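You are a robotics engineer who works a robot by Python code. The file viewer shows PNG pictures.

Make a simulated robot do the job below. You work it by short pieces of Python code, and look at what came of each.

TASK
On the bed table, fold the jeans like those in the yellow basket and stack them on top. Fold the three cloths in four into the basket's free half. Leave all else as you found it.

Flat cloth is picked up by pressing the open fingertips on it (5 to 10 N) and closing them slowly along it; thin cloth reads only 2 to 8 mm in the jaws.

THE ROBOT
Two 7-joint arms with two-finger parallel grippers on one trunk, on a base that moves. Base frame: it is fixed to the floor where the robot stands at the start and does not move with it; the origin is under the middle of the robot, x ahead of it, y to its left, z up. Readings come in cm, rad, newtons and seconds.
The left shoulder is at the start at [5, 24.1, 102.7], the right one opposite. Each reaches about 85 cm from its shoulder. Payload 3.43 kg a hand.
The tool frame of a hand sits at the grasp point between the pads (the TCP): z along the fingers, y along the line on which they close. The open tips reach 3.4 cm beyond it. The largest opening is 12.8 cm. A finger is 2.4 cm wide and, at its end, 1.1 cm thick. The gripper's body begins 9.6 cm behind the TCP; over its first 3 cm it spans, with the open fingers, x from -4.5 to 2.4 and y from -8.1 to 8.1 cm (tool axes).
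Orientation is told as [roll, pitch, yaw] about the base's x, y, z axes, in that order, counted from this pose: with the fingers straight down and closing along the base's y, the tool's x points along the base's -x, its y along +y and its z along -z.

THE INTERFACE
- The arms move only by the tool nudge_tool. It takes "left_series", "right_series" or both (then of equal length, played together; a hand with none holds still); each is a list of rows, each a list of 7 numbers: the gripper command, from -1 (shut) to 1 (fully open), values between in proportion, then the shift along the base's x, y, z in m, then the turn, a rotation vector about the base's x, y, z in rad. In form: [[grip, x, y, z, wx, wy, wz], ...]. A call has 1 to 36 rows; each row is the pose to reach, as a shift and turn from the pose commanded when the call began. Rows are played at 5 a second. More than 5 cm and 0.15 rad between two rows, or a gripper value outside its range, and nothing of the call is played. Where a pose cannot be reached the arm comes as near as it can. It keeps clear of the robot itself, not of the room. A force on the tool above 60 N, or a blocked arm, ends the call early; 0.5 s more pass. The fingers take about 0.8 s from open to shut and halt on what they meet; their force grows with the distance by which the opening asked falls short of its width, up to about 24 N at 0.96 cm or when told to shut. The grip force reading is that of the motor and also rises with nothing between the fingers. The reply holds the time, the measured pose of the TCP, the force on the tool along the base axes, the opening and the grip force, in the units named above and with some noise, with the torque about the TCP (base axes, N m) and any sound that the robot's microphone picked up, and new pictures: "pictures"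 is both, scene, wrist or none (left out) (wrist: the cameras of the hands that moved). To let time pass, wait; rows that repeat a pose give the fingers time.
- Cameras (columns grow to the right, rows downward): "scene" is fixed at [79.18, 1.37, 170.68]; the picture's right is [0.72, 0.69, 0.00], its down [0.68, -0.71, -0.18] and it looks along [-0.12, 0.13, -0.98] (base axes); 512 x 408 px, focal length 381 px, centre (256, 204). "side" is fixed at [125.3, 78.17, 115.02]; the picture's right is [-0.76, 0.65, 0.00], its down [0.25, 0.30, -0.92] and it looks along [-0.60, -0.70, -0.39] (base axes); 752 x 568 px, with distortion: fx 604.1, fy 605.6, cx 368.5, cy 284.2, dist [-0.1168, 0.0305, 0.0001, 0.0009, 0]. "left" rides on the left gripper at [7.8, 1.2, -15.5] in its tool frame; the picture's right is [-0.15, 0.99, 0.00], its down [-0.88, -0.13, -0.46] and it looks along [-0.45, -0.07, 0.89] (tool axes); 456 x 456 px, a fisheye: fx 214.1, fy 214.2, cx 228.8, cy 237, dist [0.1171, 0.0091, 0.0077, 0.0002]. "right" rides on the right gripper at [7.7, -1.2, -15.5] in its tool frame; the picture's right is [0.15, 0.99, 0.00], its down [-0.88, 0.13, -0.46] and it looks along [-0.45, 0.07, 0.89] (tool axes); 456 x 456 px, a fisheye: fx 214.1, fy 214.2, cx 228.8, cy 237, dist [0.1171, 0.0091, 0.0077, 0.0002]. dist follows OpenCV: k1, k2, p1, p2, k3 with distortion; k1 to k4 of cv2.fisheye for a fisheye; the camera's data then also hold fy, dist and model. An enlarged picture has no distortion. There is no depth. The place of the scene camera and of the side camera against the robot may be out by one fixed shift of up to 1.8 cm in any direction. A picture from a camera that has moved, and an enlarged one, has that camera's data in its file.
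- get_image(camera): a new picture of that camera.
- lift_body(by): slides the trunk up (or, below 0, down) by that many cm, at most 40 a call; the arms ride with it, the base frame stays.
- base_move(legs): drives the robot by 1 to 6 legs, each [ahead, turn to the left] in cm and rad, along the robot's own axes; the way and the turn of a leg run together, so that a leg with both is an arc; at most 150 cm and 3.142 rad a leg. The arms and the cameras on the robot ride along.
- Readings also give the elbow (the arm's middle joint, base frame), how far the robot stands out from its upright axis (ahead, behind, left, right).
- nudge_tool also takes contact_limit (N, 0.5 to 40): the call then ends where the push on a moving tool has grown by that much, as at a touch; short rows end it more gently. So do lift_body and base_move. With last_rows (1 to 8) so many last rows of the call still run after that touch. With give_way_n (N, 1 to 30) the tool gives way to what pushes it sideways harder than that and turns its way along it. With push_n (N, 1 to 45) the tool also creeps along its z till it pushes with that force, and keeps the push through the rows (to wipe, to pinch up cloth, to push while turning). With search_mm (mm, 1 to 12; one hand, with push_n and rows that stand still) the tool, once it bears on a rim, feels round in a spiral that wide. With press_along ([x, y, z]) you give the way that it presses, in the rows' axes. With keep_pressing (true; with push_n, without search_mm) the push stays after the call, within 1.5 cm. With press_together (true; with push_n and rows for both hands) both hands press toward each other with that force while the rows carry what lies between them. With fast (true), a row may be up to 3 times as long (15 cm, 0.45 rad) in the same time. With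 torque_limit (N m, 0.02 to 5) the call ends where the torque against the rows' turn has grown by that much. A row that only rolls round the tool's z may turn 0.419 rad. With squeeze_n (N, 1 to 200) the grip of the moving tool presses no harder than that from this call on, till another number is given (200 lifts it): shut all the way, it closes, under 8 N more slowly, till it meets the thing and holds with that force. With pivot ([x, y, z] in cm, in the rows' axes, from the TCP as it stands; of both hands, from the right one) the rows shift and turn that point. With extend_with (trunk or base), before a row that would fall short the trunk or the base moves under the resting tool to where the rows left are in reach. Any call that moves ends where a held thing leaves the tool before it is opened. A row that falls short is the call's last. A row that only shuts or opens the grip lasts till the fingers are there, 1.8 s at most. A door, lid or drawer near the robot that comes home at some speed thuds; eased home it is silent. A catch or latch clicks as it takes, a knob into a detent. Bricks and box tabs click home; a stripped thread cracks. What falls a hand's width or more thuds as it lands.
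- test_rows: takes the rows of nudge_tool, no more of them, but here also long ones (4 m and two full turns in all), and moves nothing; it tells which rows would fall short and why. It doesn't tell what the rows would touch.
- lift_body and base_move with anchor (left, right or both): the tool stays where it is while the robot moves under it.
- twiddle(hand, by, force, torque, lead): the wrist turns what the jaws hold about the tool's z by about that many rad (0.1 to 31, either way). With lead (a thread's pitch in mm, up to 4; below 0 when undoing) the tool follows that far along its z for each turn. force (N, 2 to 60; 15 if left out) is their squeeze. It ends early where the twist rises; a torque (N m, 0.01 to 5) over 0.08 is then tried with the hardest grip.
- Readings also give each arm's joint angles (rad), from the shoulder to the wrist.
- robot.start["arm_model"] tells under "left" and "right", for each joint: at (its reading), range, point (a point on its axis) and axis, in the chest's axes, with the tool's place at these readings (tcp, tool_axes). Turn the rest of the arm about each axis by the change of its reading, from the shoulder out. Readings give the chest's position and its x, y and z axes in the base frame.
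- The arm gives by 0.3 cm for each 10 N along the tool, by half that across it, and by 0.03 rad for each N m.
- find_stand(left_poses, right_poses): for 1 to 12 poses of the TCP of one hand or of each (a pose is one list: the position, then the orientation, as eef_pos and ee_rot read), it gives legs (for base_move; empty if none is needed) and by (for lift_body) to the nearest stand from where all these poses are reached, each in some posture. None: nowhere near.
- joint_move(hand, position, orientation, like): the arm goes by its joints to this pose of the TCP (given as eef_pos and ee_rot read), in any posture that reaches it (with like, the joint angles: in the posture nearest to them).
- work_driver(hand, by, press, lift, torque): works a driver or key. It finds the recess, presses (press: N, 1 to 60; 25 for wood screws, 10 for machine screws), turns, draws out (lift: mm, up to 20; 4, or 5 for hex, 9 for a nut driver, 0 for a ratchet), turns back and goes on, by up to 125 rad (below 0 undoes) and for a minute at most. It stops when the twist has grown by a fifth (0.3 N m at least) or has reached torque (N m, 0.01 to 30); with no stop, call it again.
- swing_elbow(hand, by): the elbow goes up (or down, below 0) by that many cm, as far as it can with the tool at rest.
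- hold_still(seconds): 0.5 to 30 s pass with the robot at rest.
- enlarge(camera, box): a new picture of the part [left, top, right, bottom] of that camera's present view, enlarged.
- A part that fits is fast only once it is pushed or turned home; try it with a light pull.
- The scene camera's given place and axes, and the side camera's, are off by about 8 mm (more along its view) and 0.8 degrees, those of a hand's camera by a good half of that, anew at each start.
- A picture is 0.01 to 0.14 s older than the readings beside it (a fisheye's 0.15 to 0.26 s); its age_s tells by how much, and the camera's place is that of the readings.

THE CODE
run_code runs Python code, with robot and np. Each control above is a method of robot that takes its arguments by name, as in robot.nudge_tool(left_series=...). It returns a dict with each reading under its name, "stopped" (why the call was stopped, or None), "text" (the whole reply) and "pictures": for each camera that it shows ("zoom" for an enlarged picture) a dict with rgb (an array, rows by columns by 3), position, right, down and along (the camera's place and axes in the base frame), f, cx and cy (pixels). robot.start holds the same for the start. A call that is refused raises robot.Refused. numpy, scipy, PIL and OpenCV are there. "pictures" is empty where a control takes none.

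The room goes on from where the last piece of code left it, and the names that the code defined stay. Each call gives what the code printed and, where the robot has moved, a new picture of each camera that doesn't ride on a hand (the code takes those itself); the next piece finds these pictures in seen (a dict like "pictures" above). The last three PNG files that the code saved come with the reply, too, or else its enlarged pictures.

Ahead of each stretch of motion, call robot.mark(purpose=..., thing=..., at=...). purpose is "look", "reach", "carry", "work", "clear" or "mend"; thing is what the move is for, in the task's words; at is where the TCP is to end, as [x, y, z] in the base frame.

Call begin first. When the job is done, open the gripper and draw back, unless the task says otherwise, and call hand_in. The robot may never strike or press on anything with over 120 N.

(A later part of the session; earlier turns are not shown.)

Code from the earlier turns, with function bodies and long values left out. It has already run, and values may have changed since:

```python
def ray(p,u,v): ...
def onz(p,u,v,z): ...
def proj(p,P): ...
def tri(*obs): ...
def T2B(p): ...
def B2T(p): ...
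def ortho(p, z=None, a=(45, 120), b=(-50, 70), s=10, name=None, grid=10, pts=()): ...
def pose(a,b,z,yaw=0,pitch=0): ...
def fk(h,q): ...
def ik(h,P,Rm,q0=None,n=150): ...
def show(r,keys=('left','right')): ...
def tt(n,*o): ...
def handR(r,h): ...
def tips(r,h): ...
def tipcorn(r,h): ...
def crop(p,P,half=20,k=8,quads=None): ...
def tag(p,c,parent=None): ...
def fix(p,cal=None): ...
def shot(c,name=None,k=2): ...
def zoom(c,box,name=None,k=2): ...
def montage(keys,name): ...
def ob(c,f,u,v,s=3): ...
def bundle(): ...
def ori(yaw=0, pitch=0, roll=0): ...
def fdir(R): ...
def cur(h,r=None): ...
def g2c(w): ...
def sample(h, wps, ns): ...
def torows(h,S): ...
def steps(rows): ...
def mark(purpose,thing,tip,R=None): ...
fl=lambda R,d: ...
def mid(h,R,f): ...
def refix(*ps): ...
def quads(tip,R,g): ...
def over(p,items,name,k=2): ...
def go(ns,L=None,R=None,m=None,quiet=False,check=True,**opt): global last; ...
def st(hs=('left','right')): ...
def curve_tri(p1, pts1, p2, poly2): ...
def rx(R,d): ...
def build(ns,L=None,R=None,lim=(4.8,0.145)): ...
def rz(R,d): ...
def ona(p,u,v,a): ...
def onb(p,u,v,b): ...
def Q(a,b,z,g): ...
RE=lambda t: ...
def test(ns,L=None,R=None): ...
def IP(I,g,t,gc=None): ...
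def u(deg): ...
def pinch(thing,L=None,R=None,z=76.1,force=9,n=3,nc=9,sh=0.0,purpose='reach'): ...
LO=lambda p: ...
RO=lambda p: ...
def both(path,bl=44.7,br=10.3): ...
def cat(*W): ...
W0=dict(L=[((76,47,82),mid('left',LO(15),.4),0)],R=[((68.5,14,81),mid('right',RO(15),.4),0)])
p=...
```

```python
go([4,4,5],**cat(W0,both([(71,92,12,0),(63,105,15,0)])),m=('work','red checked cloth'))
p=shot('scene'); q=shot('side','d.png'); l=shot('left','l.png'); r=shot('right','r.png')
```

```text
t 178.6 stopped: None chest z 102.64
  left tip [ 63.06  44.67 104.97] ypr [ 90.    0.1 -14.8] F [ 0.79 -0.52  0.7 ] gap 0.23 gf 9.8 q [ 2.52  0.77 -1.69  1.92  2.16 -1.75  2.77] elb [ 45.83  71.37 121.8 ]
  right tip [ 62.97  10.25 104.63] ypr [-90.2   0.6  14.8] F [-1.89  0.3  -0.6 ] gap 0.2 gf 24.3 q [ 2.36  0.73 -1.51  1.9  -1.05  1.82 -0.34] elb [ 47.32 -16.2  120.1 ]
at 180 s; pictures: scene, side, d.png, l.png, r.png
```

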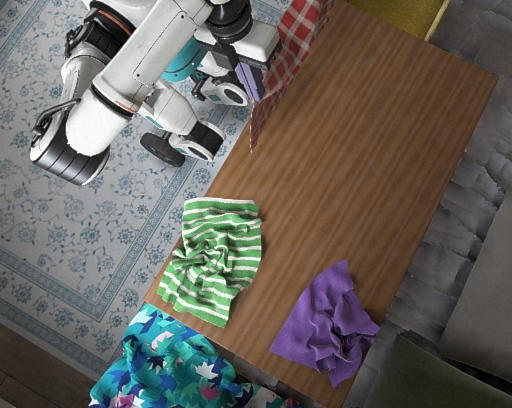

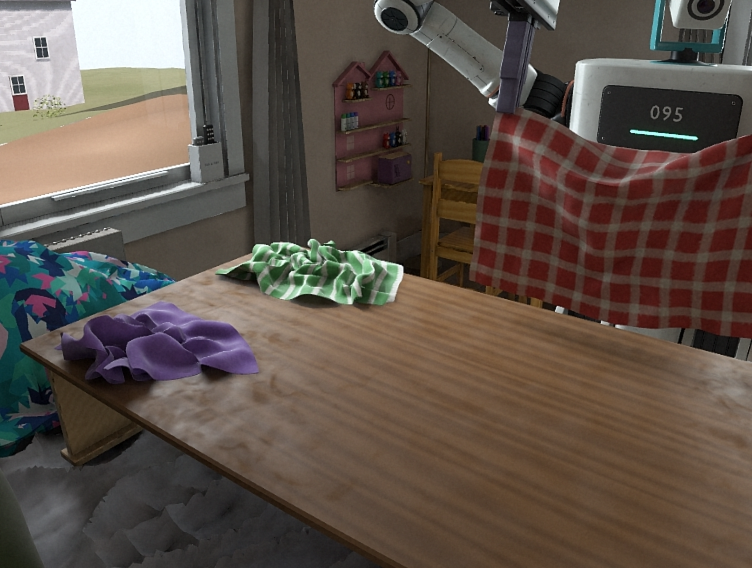

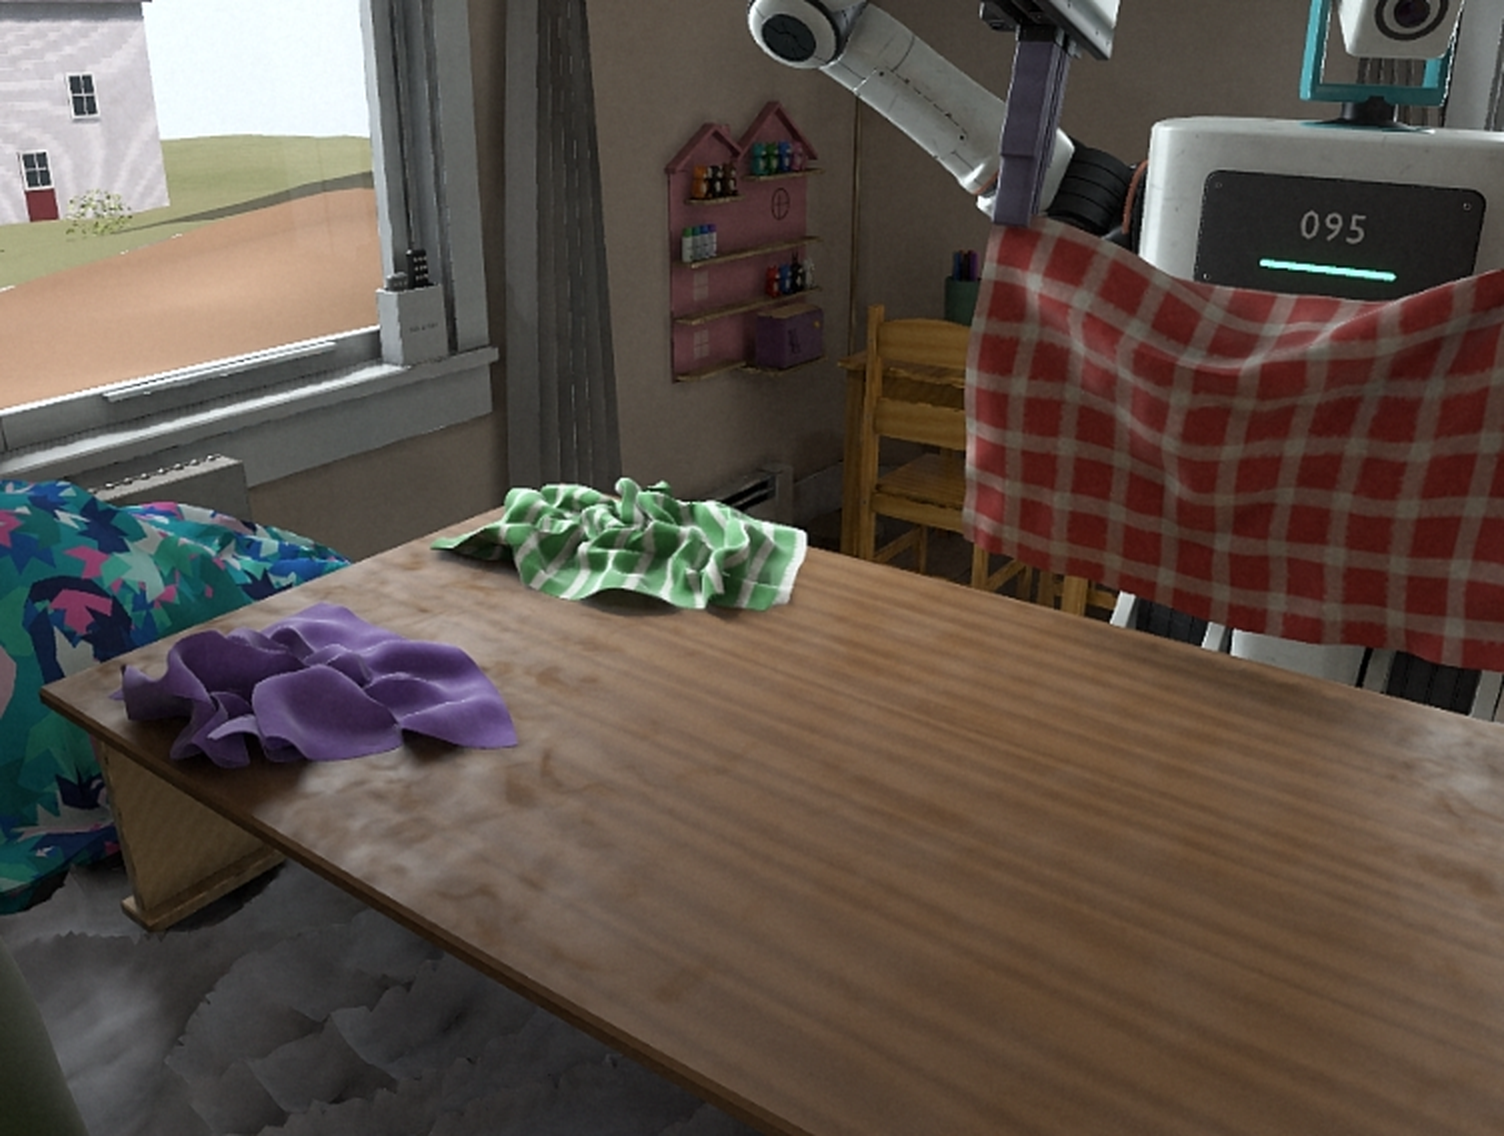

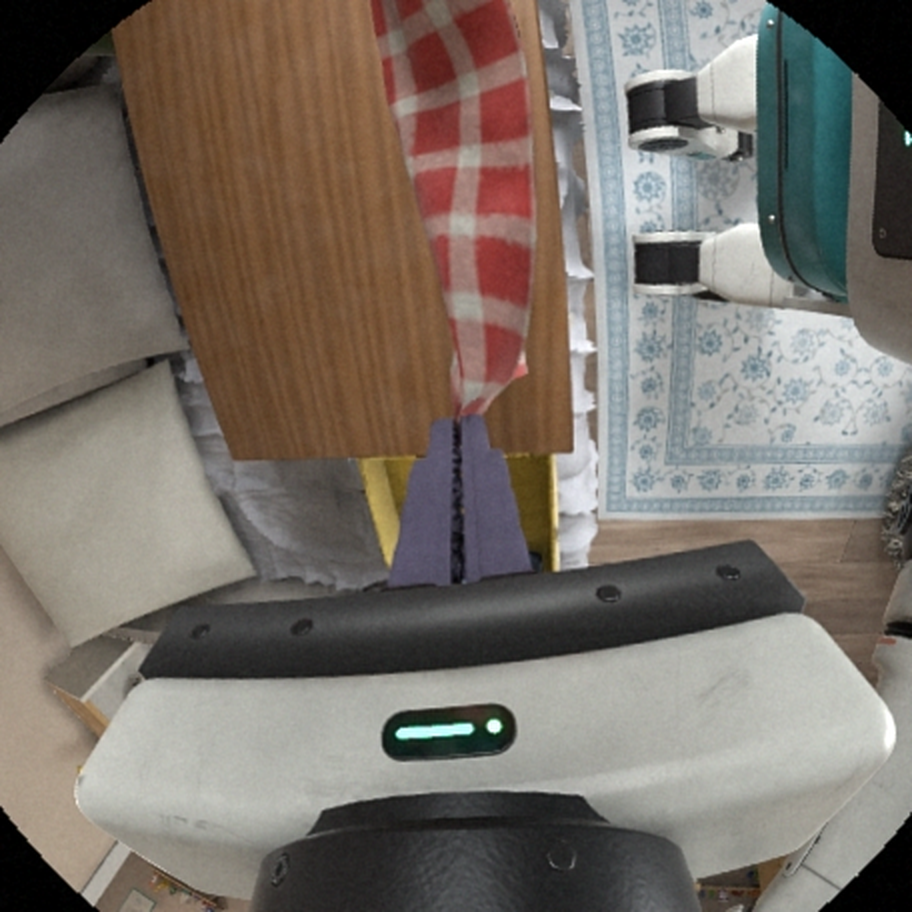

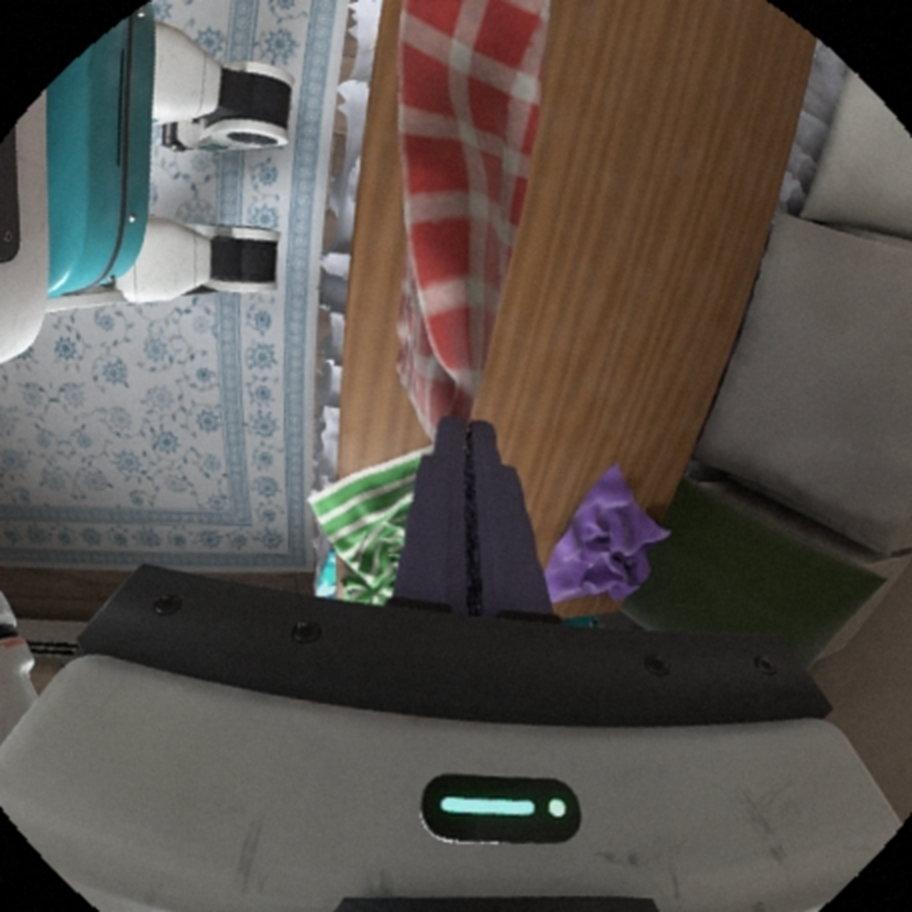

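```python
tt('freeR',(q,965/2,535/2),(p,251,152))
go([3,5,4],**both([(67.5,99.5,10,0),(78.5,89,3,0),(86,82,0,0)],45.0,10.0),m=('work','red checked cloth'))
p=shot('scene'); q=shot('side','d.png'); ortho(p,z=75.7,a=(50,100),b=(-5,62),s=14,grid=5,name='o.png')
```

```text
freeR [63.03  7.26 81.38] [1.12, 1.12]
t 185.0 stopped: None chest z 102.55
  left tip [85.9  44.96 81.92] ypr [89.8 -0.2 -0.2] F [-0.19 -1.09  0.9 ] gap 0.23 gf 10.1 q [ 1.85  0.38 -1.92  1.03  1.92 -1.5   2.18] elb [ 60.16  60.7  110.1 ]
  right tip [85.97  9.96 82.05] ypr [-90.   -0.1   0.2] F [-2.96 -0.24  0.2 ] gap 0.2 gf 24.2 q [ 1.77  0.32 -1.76  0.94 -1.35  1.58 -0.98] elb [ 59.9   -5.18 108.2 ]
at 185 s; pictures: scene, side, d.png, o.png
```

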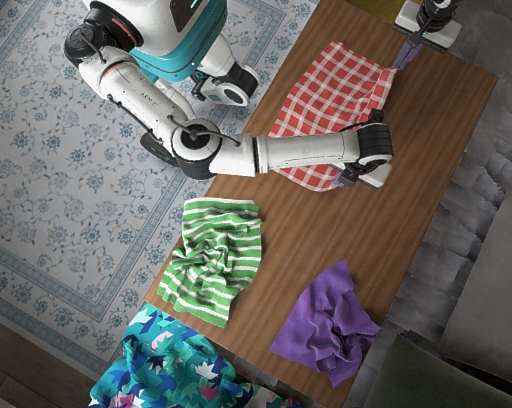

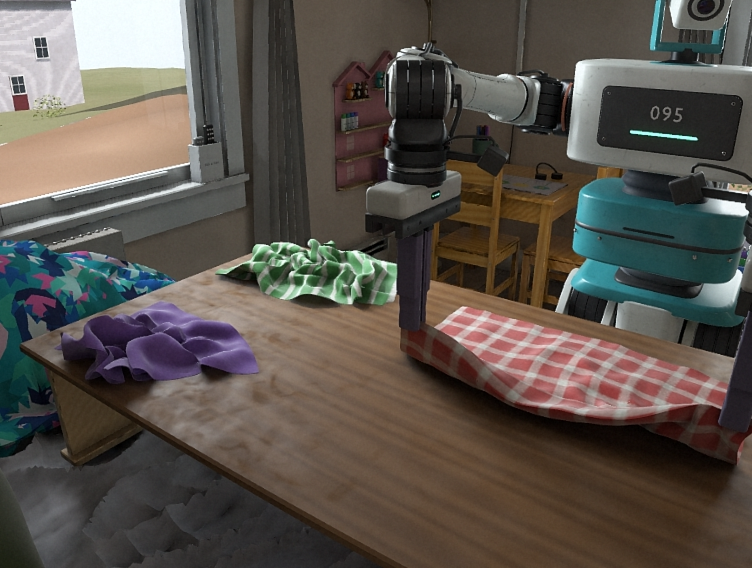

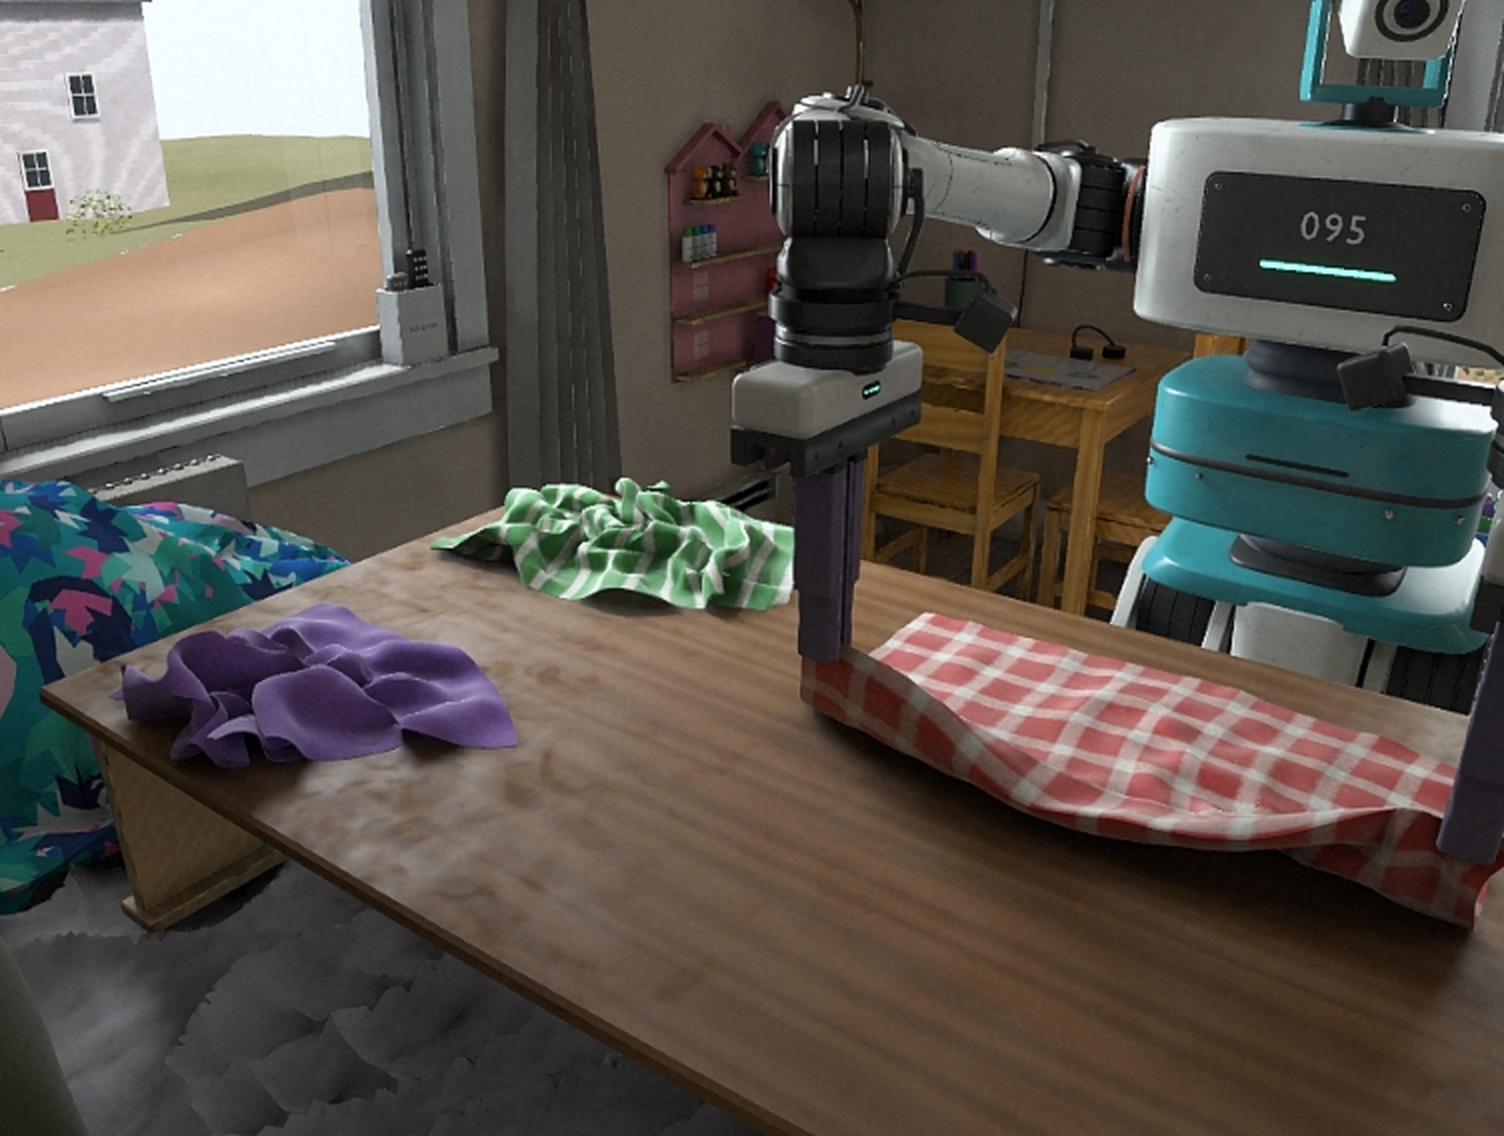

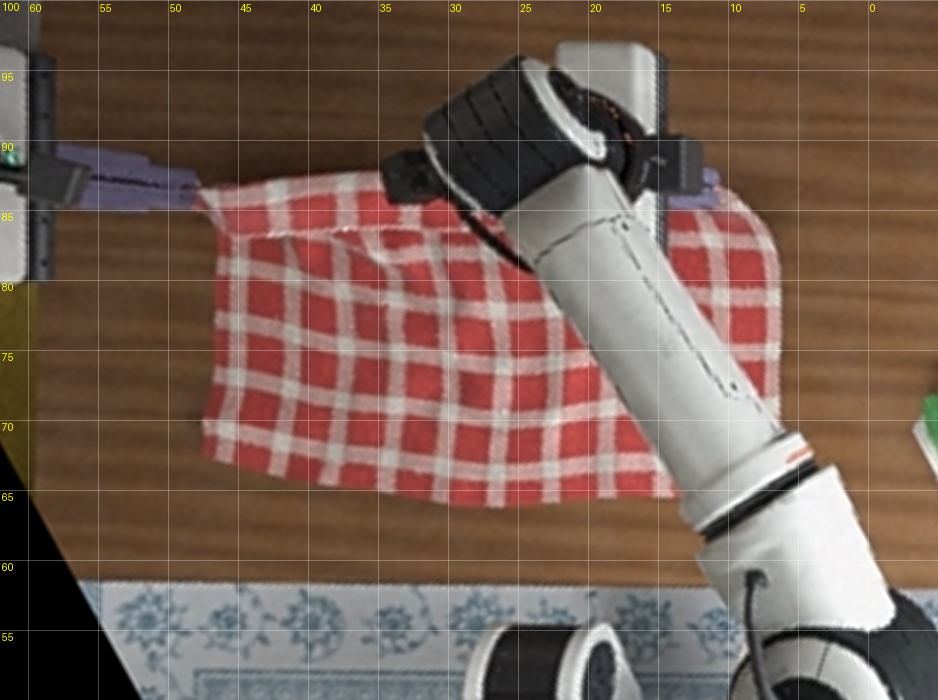

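```python
z1=zoom('side',[380,280,752,480],'z1.png',2)
l=shot('left','l.png'); r=shot('right','r.png')
print(B2T(onz(q,925/2,613/2,75.7)), B2T(onz(p,333,41.5,75.7)))
```

```text
[64.85  6.4  75.7 ] [67.35 46.69 75.7 ]
at 185 s; pictures: z1.png, l.png, r.png
```

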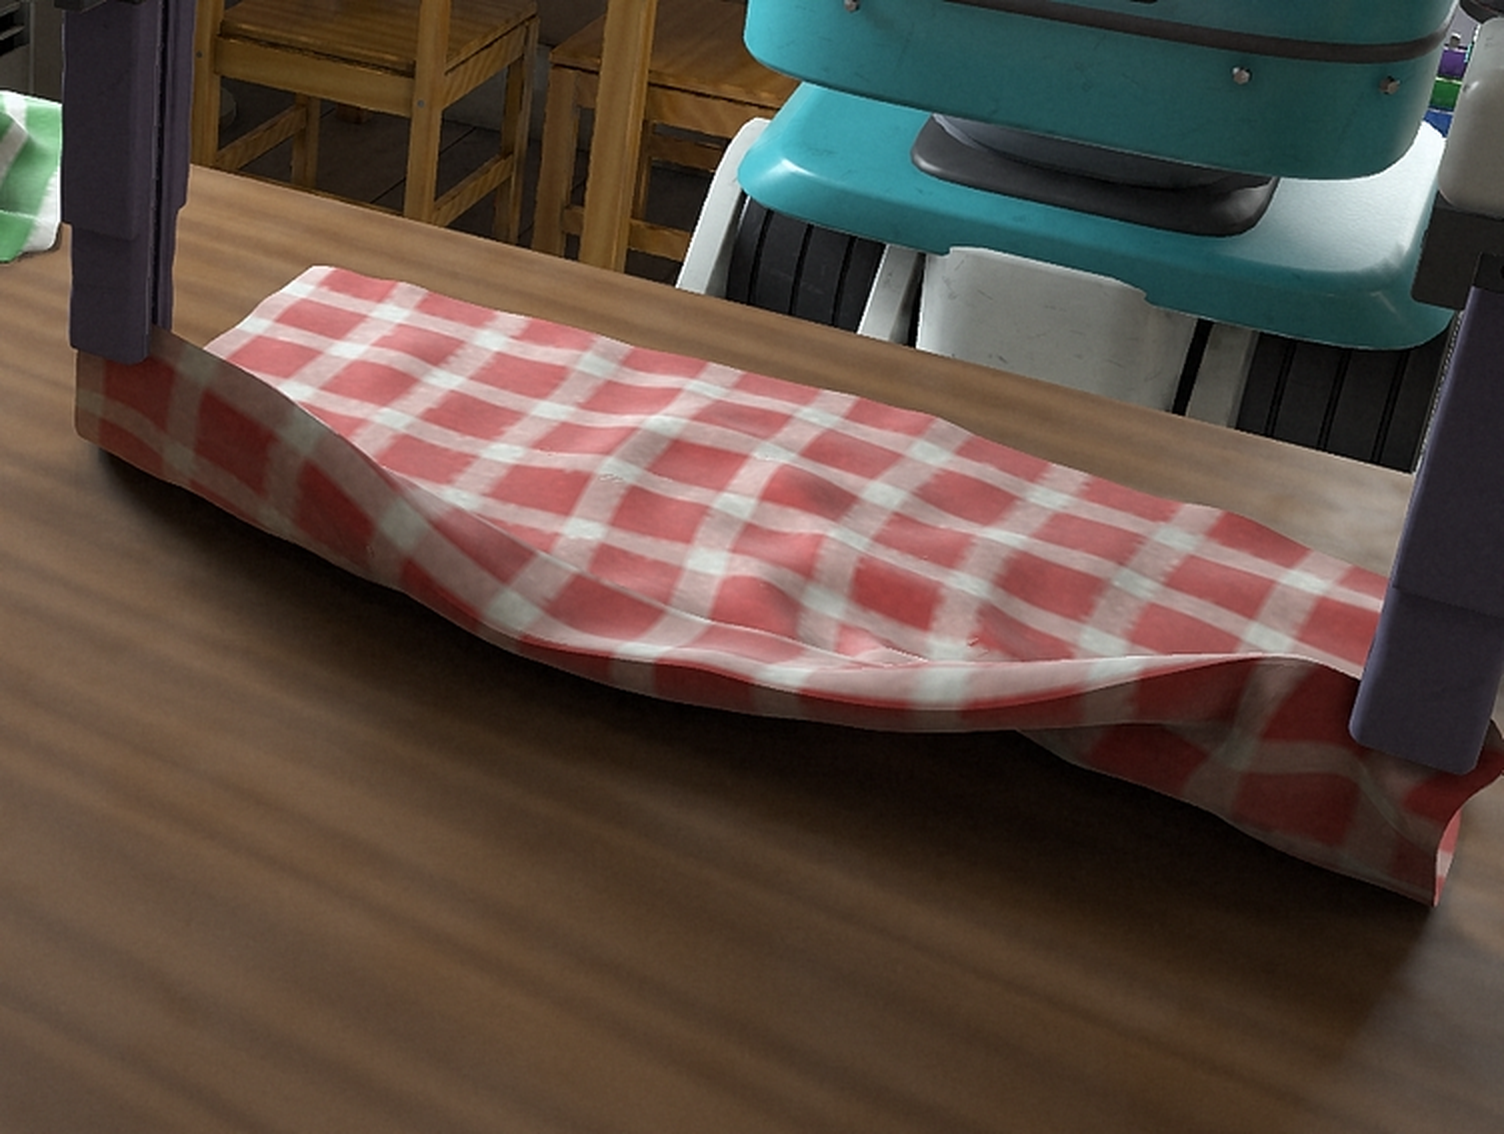

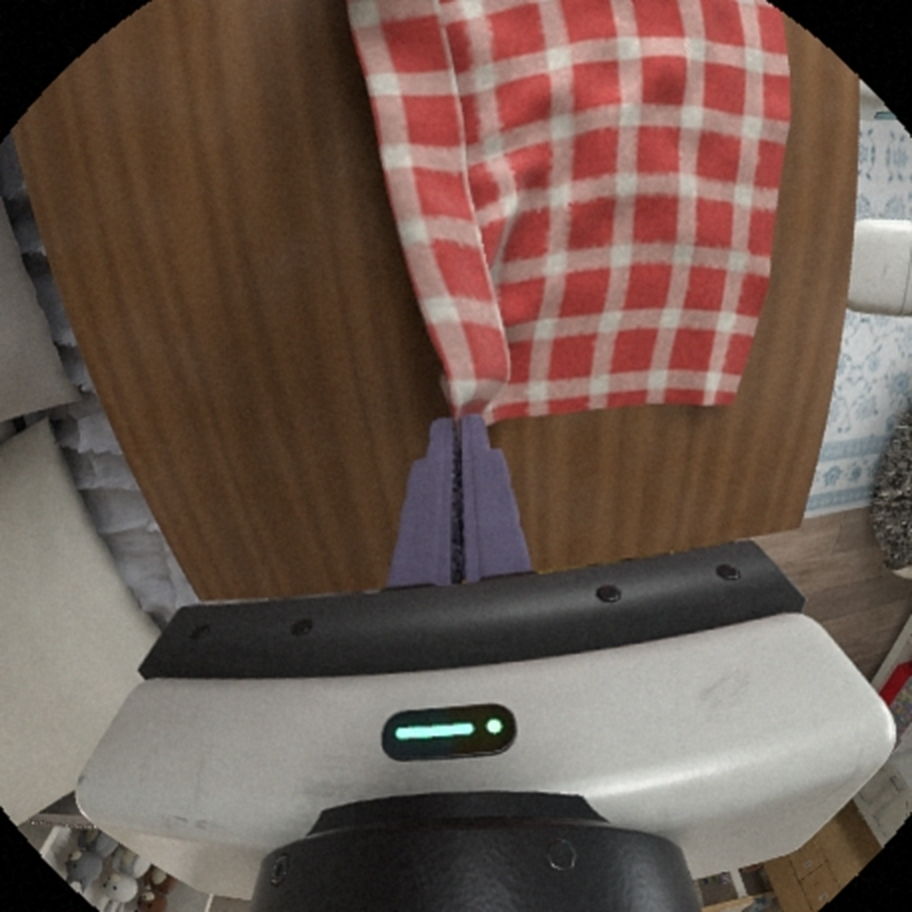

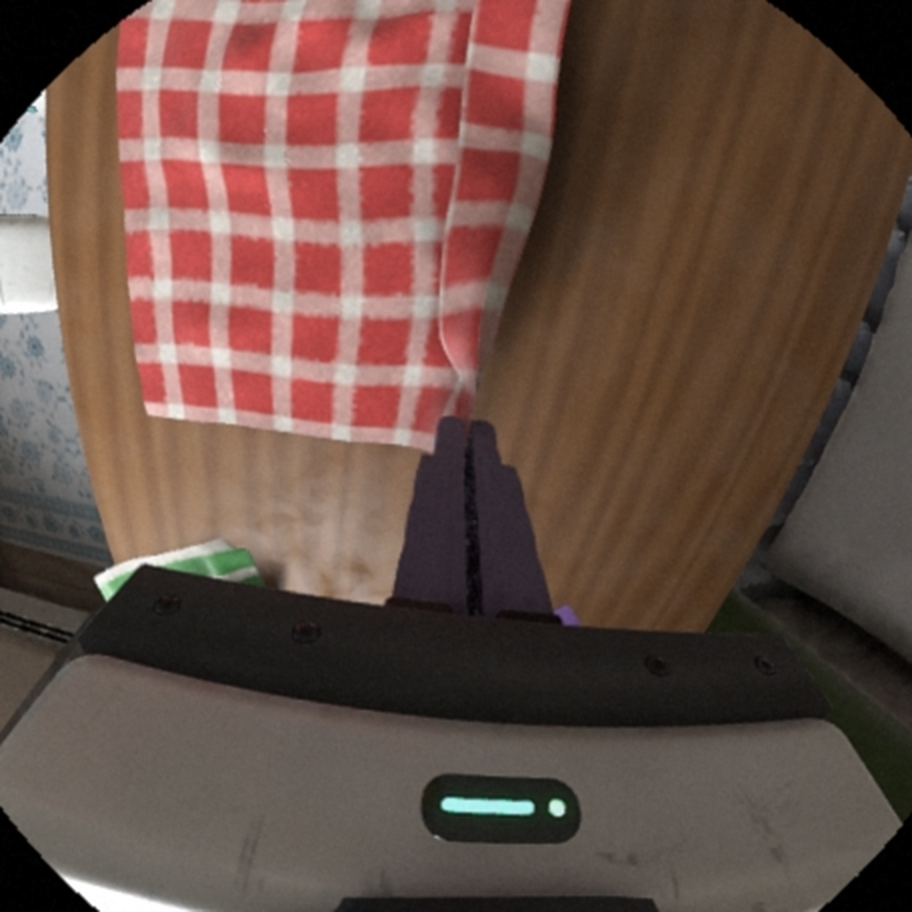

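```python
go([4,5],L=[((80,45.0,85),LO(3),0),((70.2,45.0,80.5),LO(0),0)],R=[((79,8.7,85),RO(3),0),((68.2,8.5,80.5),RO(0),0)],m=('work','red checked cloth'))
z1=zoom('side',[400,270,752,470],'z1.png',2)
l=shot('left','l.png'); r=shot('right','r.png')
```

```text
t 187.5 stopped: None chest z 102.63
  left tip [70.22 45.06 80.5 ] ypr [90.2  0.2 -0.2] F [0.56 0.16 1.  ] gap 0.23 gf 9.5 q [ 2.01  0.72 -1.97  1.87  1.85 -1.39  2.65] elb [ 54.4   70.11 112.4 ]
  right tip [68.21  8.5  80.48] ypr [-90.2   0.1  -0.1] F [-0.15 -0.17 -1.6 ] gap 0.2 gf 24.1 q [ 1.87  0.77 -1.78  1.92 -1.37  1.5  -0.47] elb [ 52.93 -17.29 109.2 ]
at 188 s; pictures: scene, side, z1.png, l.png, r.png
```

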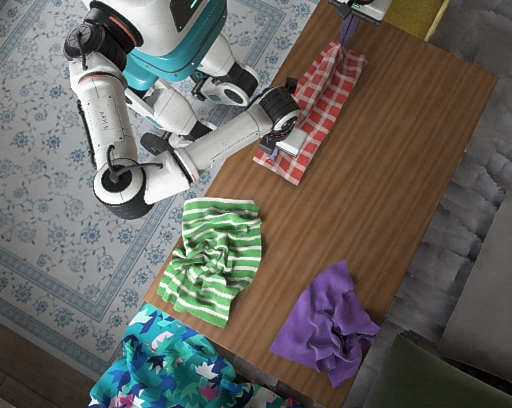

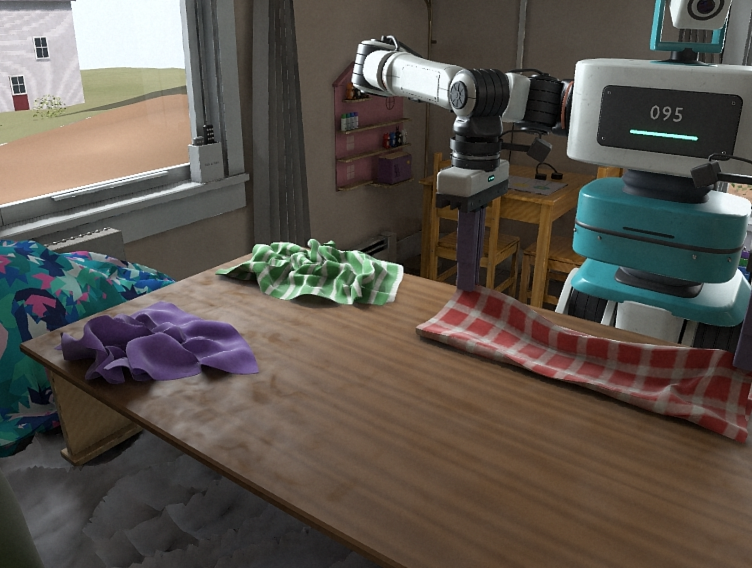

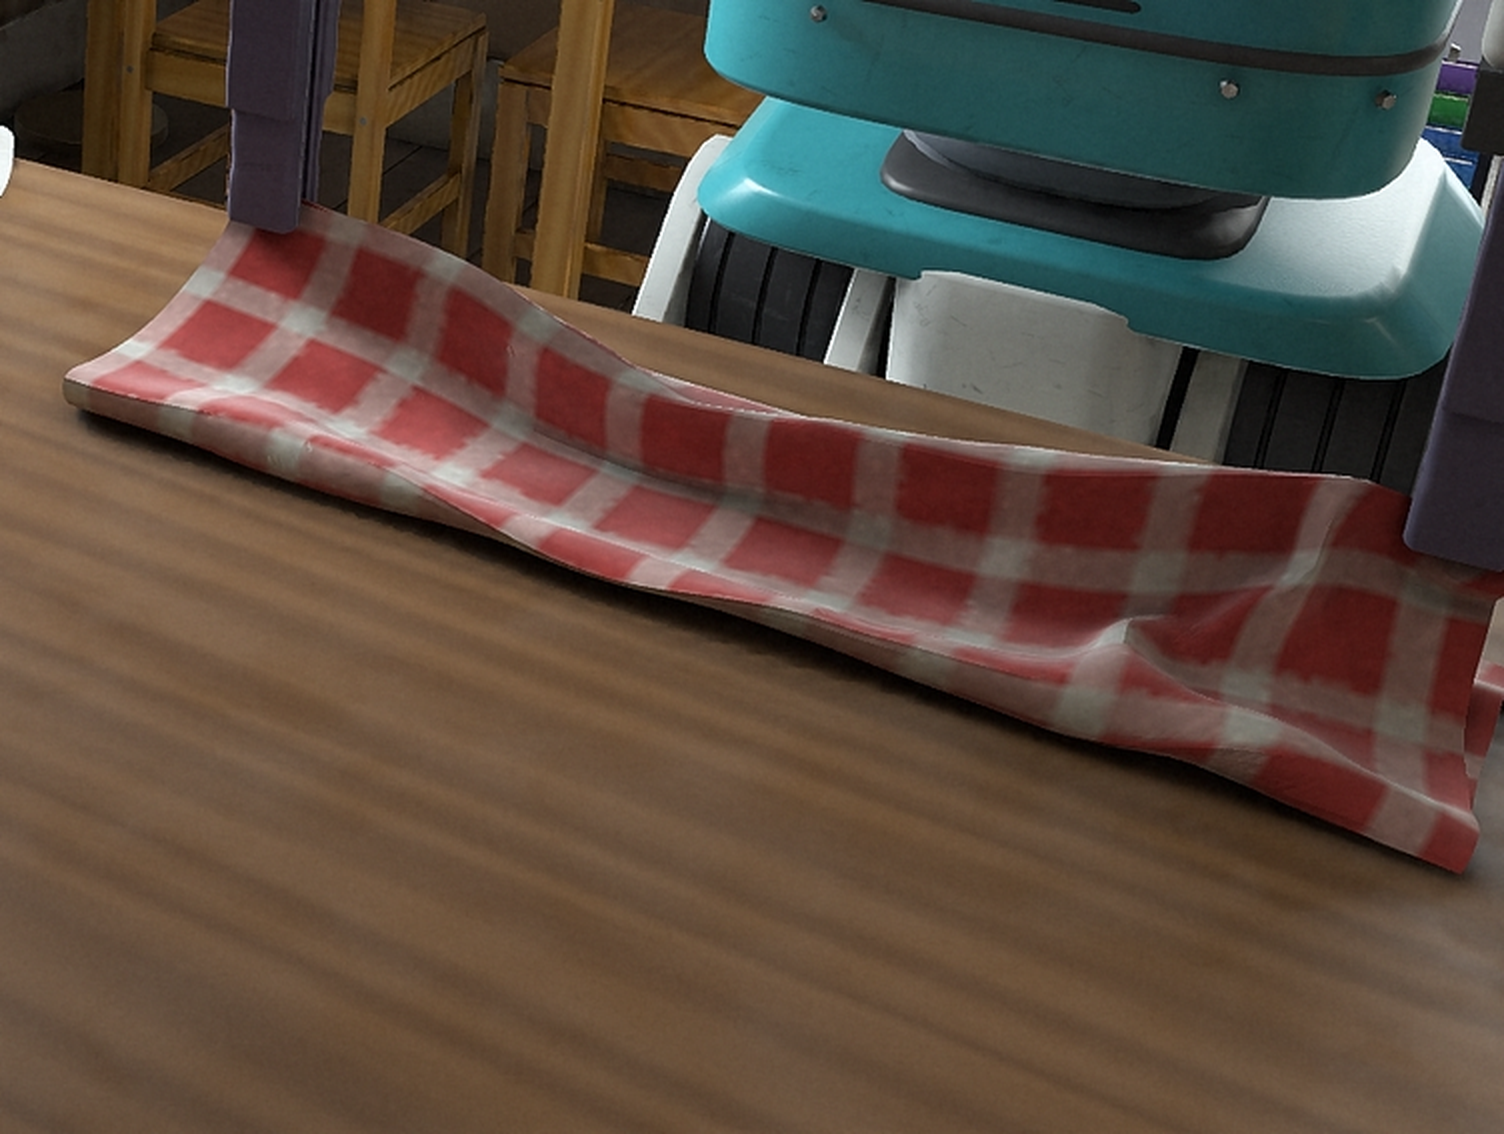

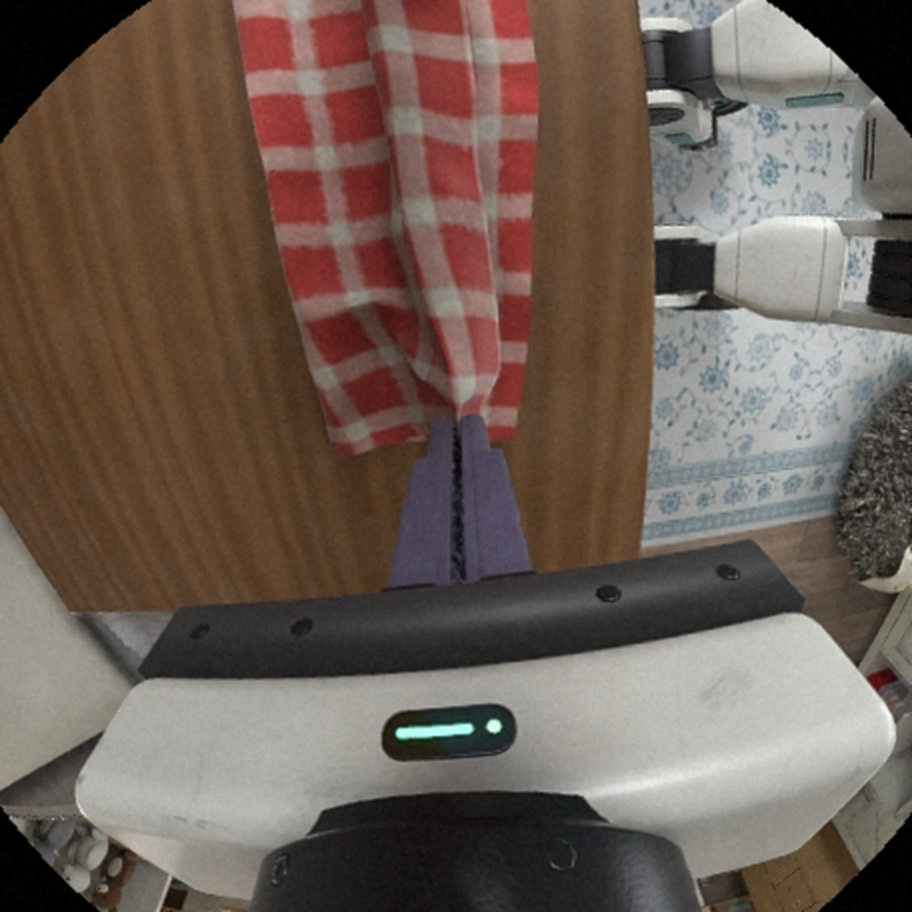

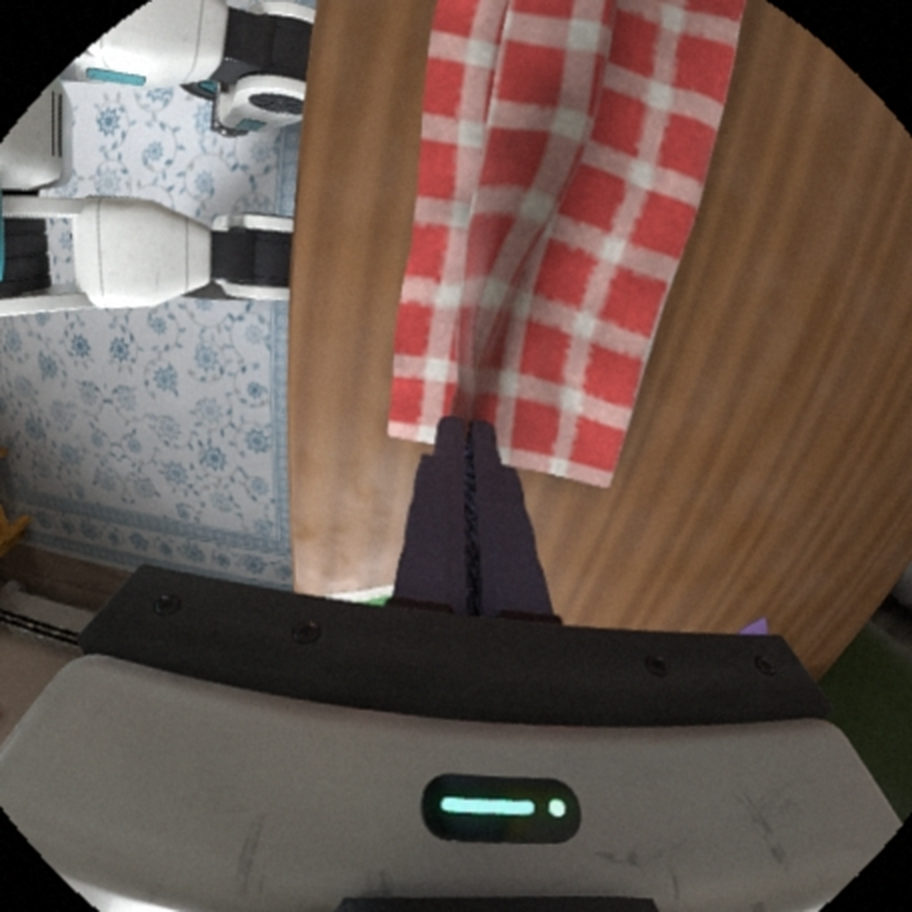

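```python
go([3,4],L=[((70.2,45.2,77.4),LO(0),0),((70.2,45.2,77.6),LO(0),5.5)],R=[((68.3,8.3,77.4),RO(0),0),((68.3,8.3,77.6),RO(0),5.5)],m=('work','red checked cloth'),quiet=True)
go([2,3],L=[((70.2,45.2,82),LO(0),5.5),((70.5,43,86),ori(72),5.5)],R=[((68.3,8.3,82),RO(0),5.5),((68,1,87),RO(0),5.5)],m=('clear','red checked cloth'))
z1=zoom('side',[400,270,752,470],'z1.png',2)
p=shot('scene'); ortho(p,z=75.9,a=(55,90),b=(0,55),s=18,grid=5,name='o.png'); l=shot('left','l.png')
```

```text
t 191.4 stopped: None chest z 102.67
  left tip [70.57 43.04 86.  ] ypr [72.2 -0.1 -0.1] F [0.61 0.35 0.7 ] gap 5.54 gf 0.1 q [ 2.06  0.66 -1.87  1.79  1.95 -1.5   2.34] elb [ 54.71  68.58 114.2 ]
  right tip [67.98  0.98 87.07] ypr [-90.   -0.   -0.1] F [-1.2   2.08  0.6 ] gap 5.54 gf 0.1 q [ 1.98  0.95 -1.72  1.88 -1.28  1.68 -0.67] elb [ 48.06 -21.16 110.3 ]
at 191 s; pictures: scene, side, z1.png, o.png, l.png
```

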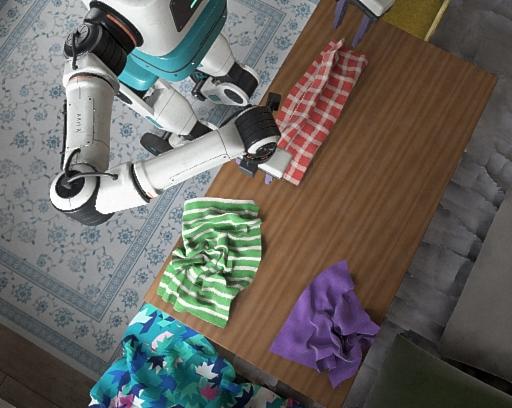

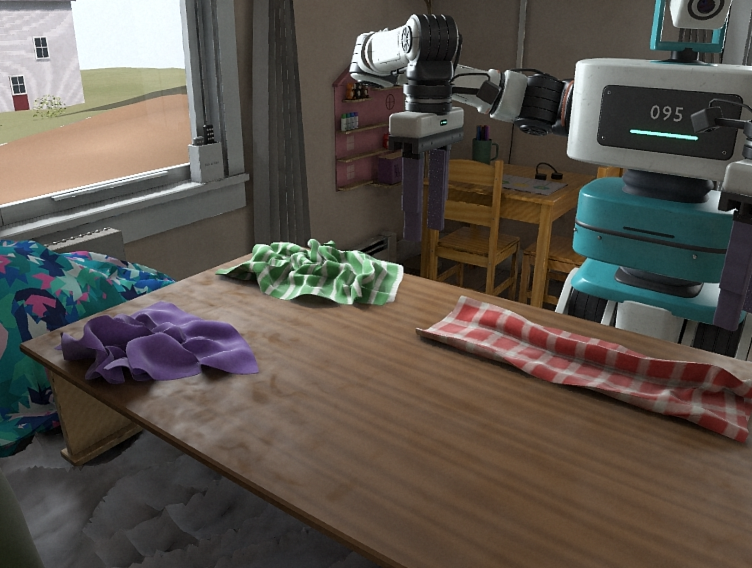

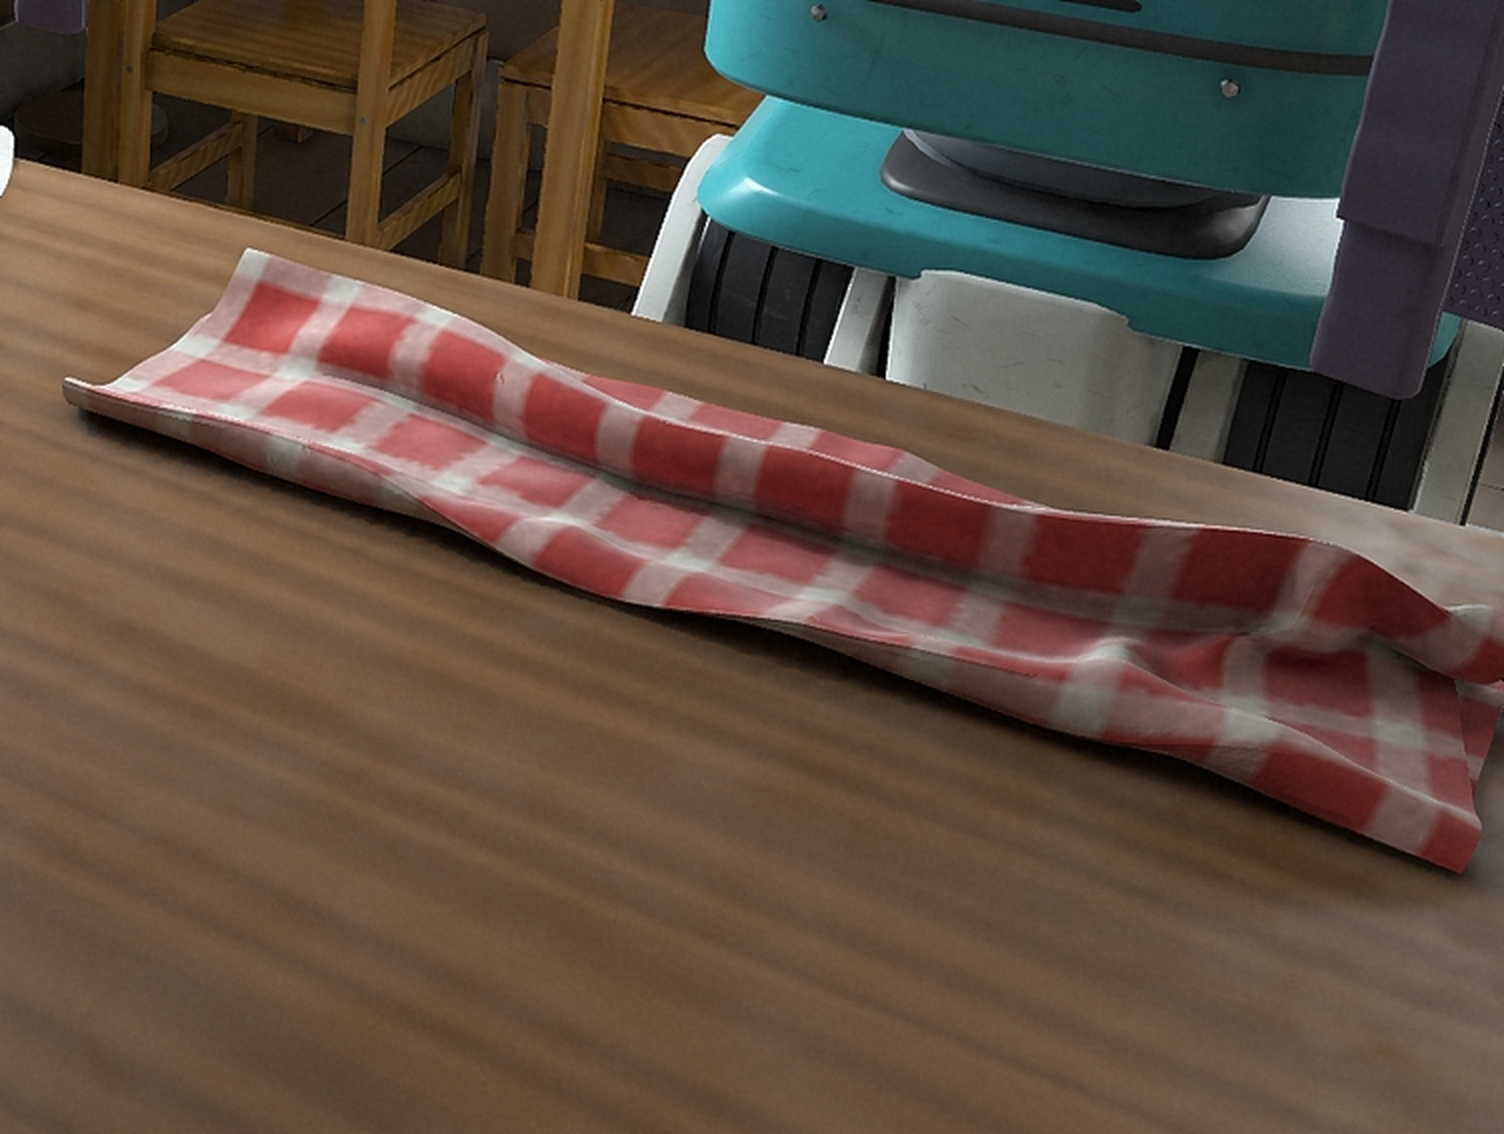

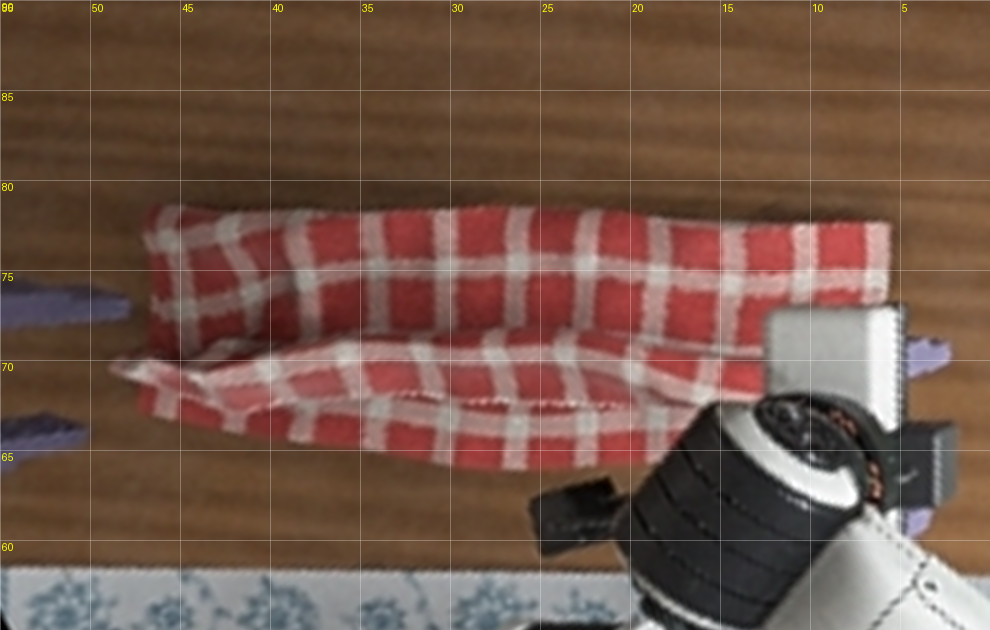

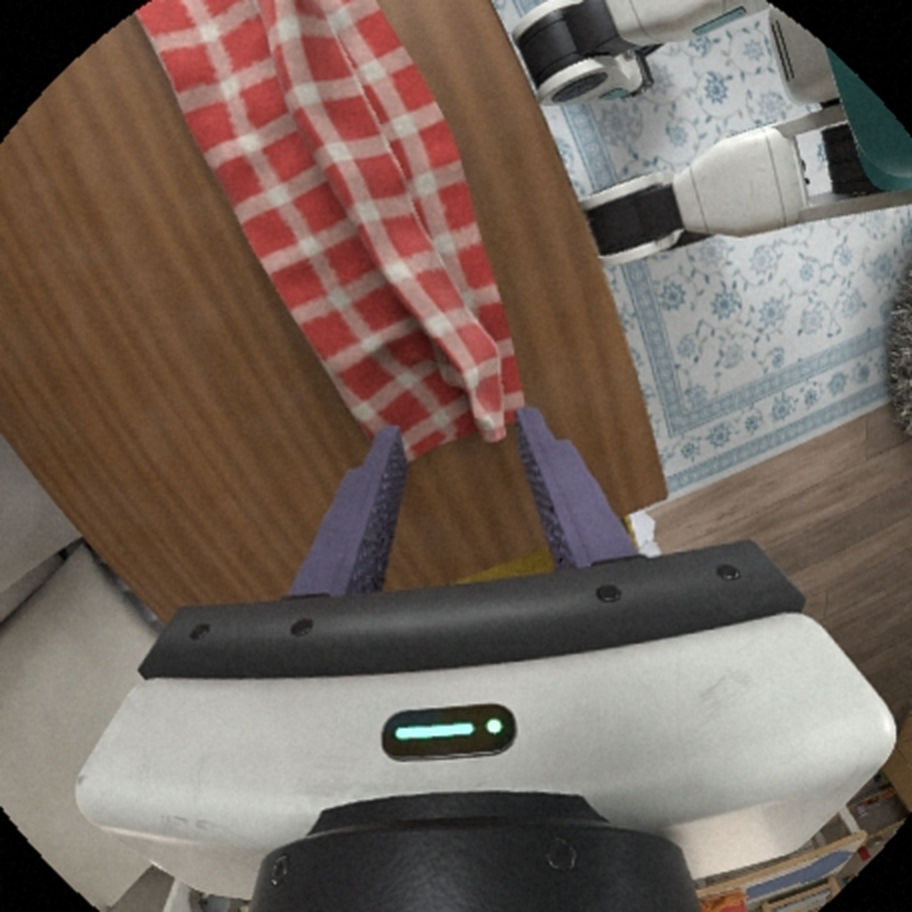

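```python
zl=zoom('left',[70,0,300,240],'zl.png',2); zr=zoom('right',[130,0,360,240],'zr.png',2); zs=zoom('side',[600,320,752,450],'z1.png',1.5)
```

```text
at 191 s; pictures: zl.png, zr.png, z1.png
```

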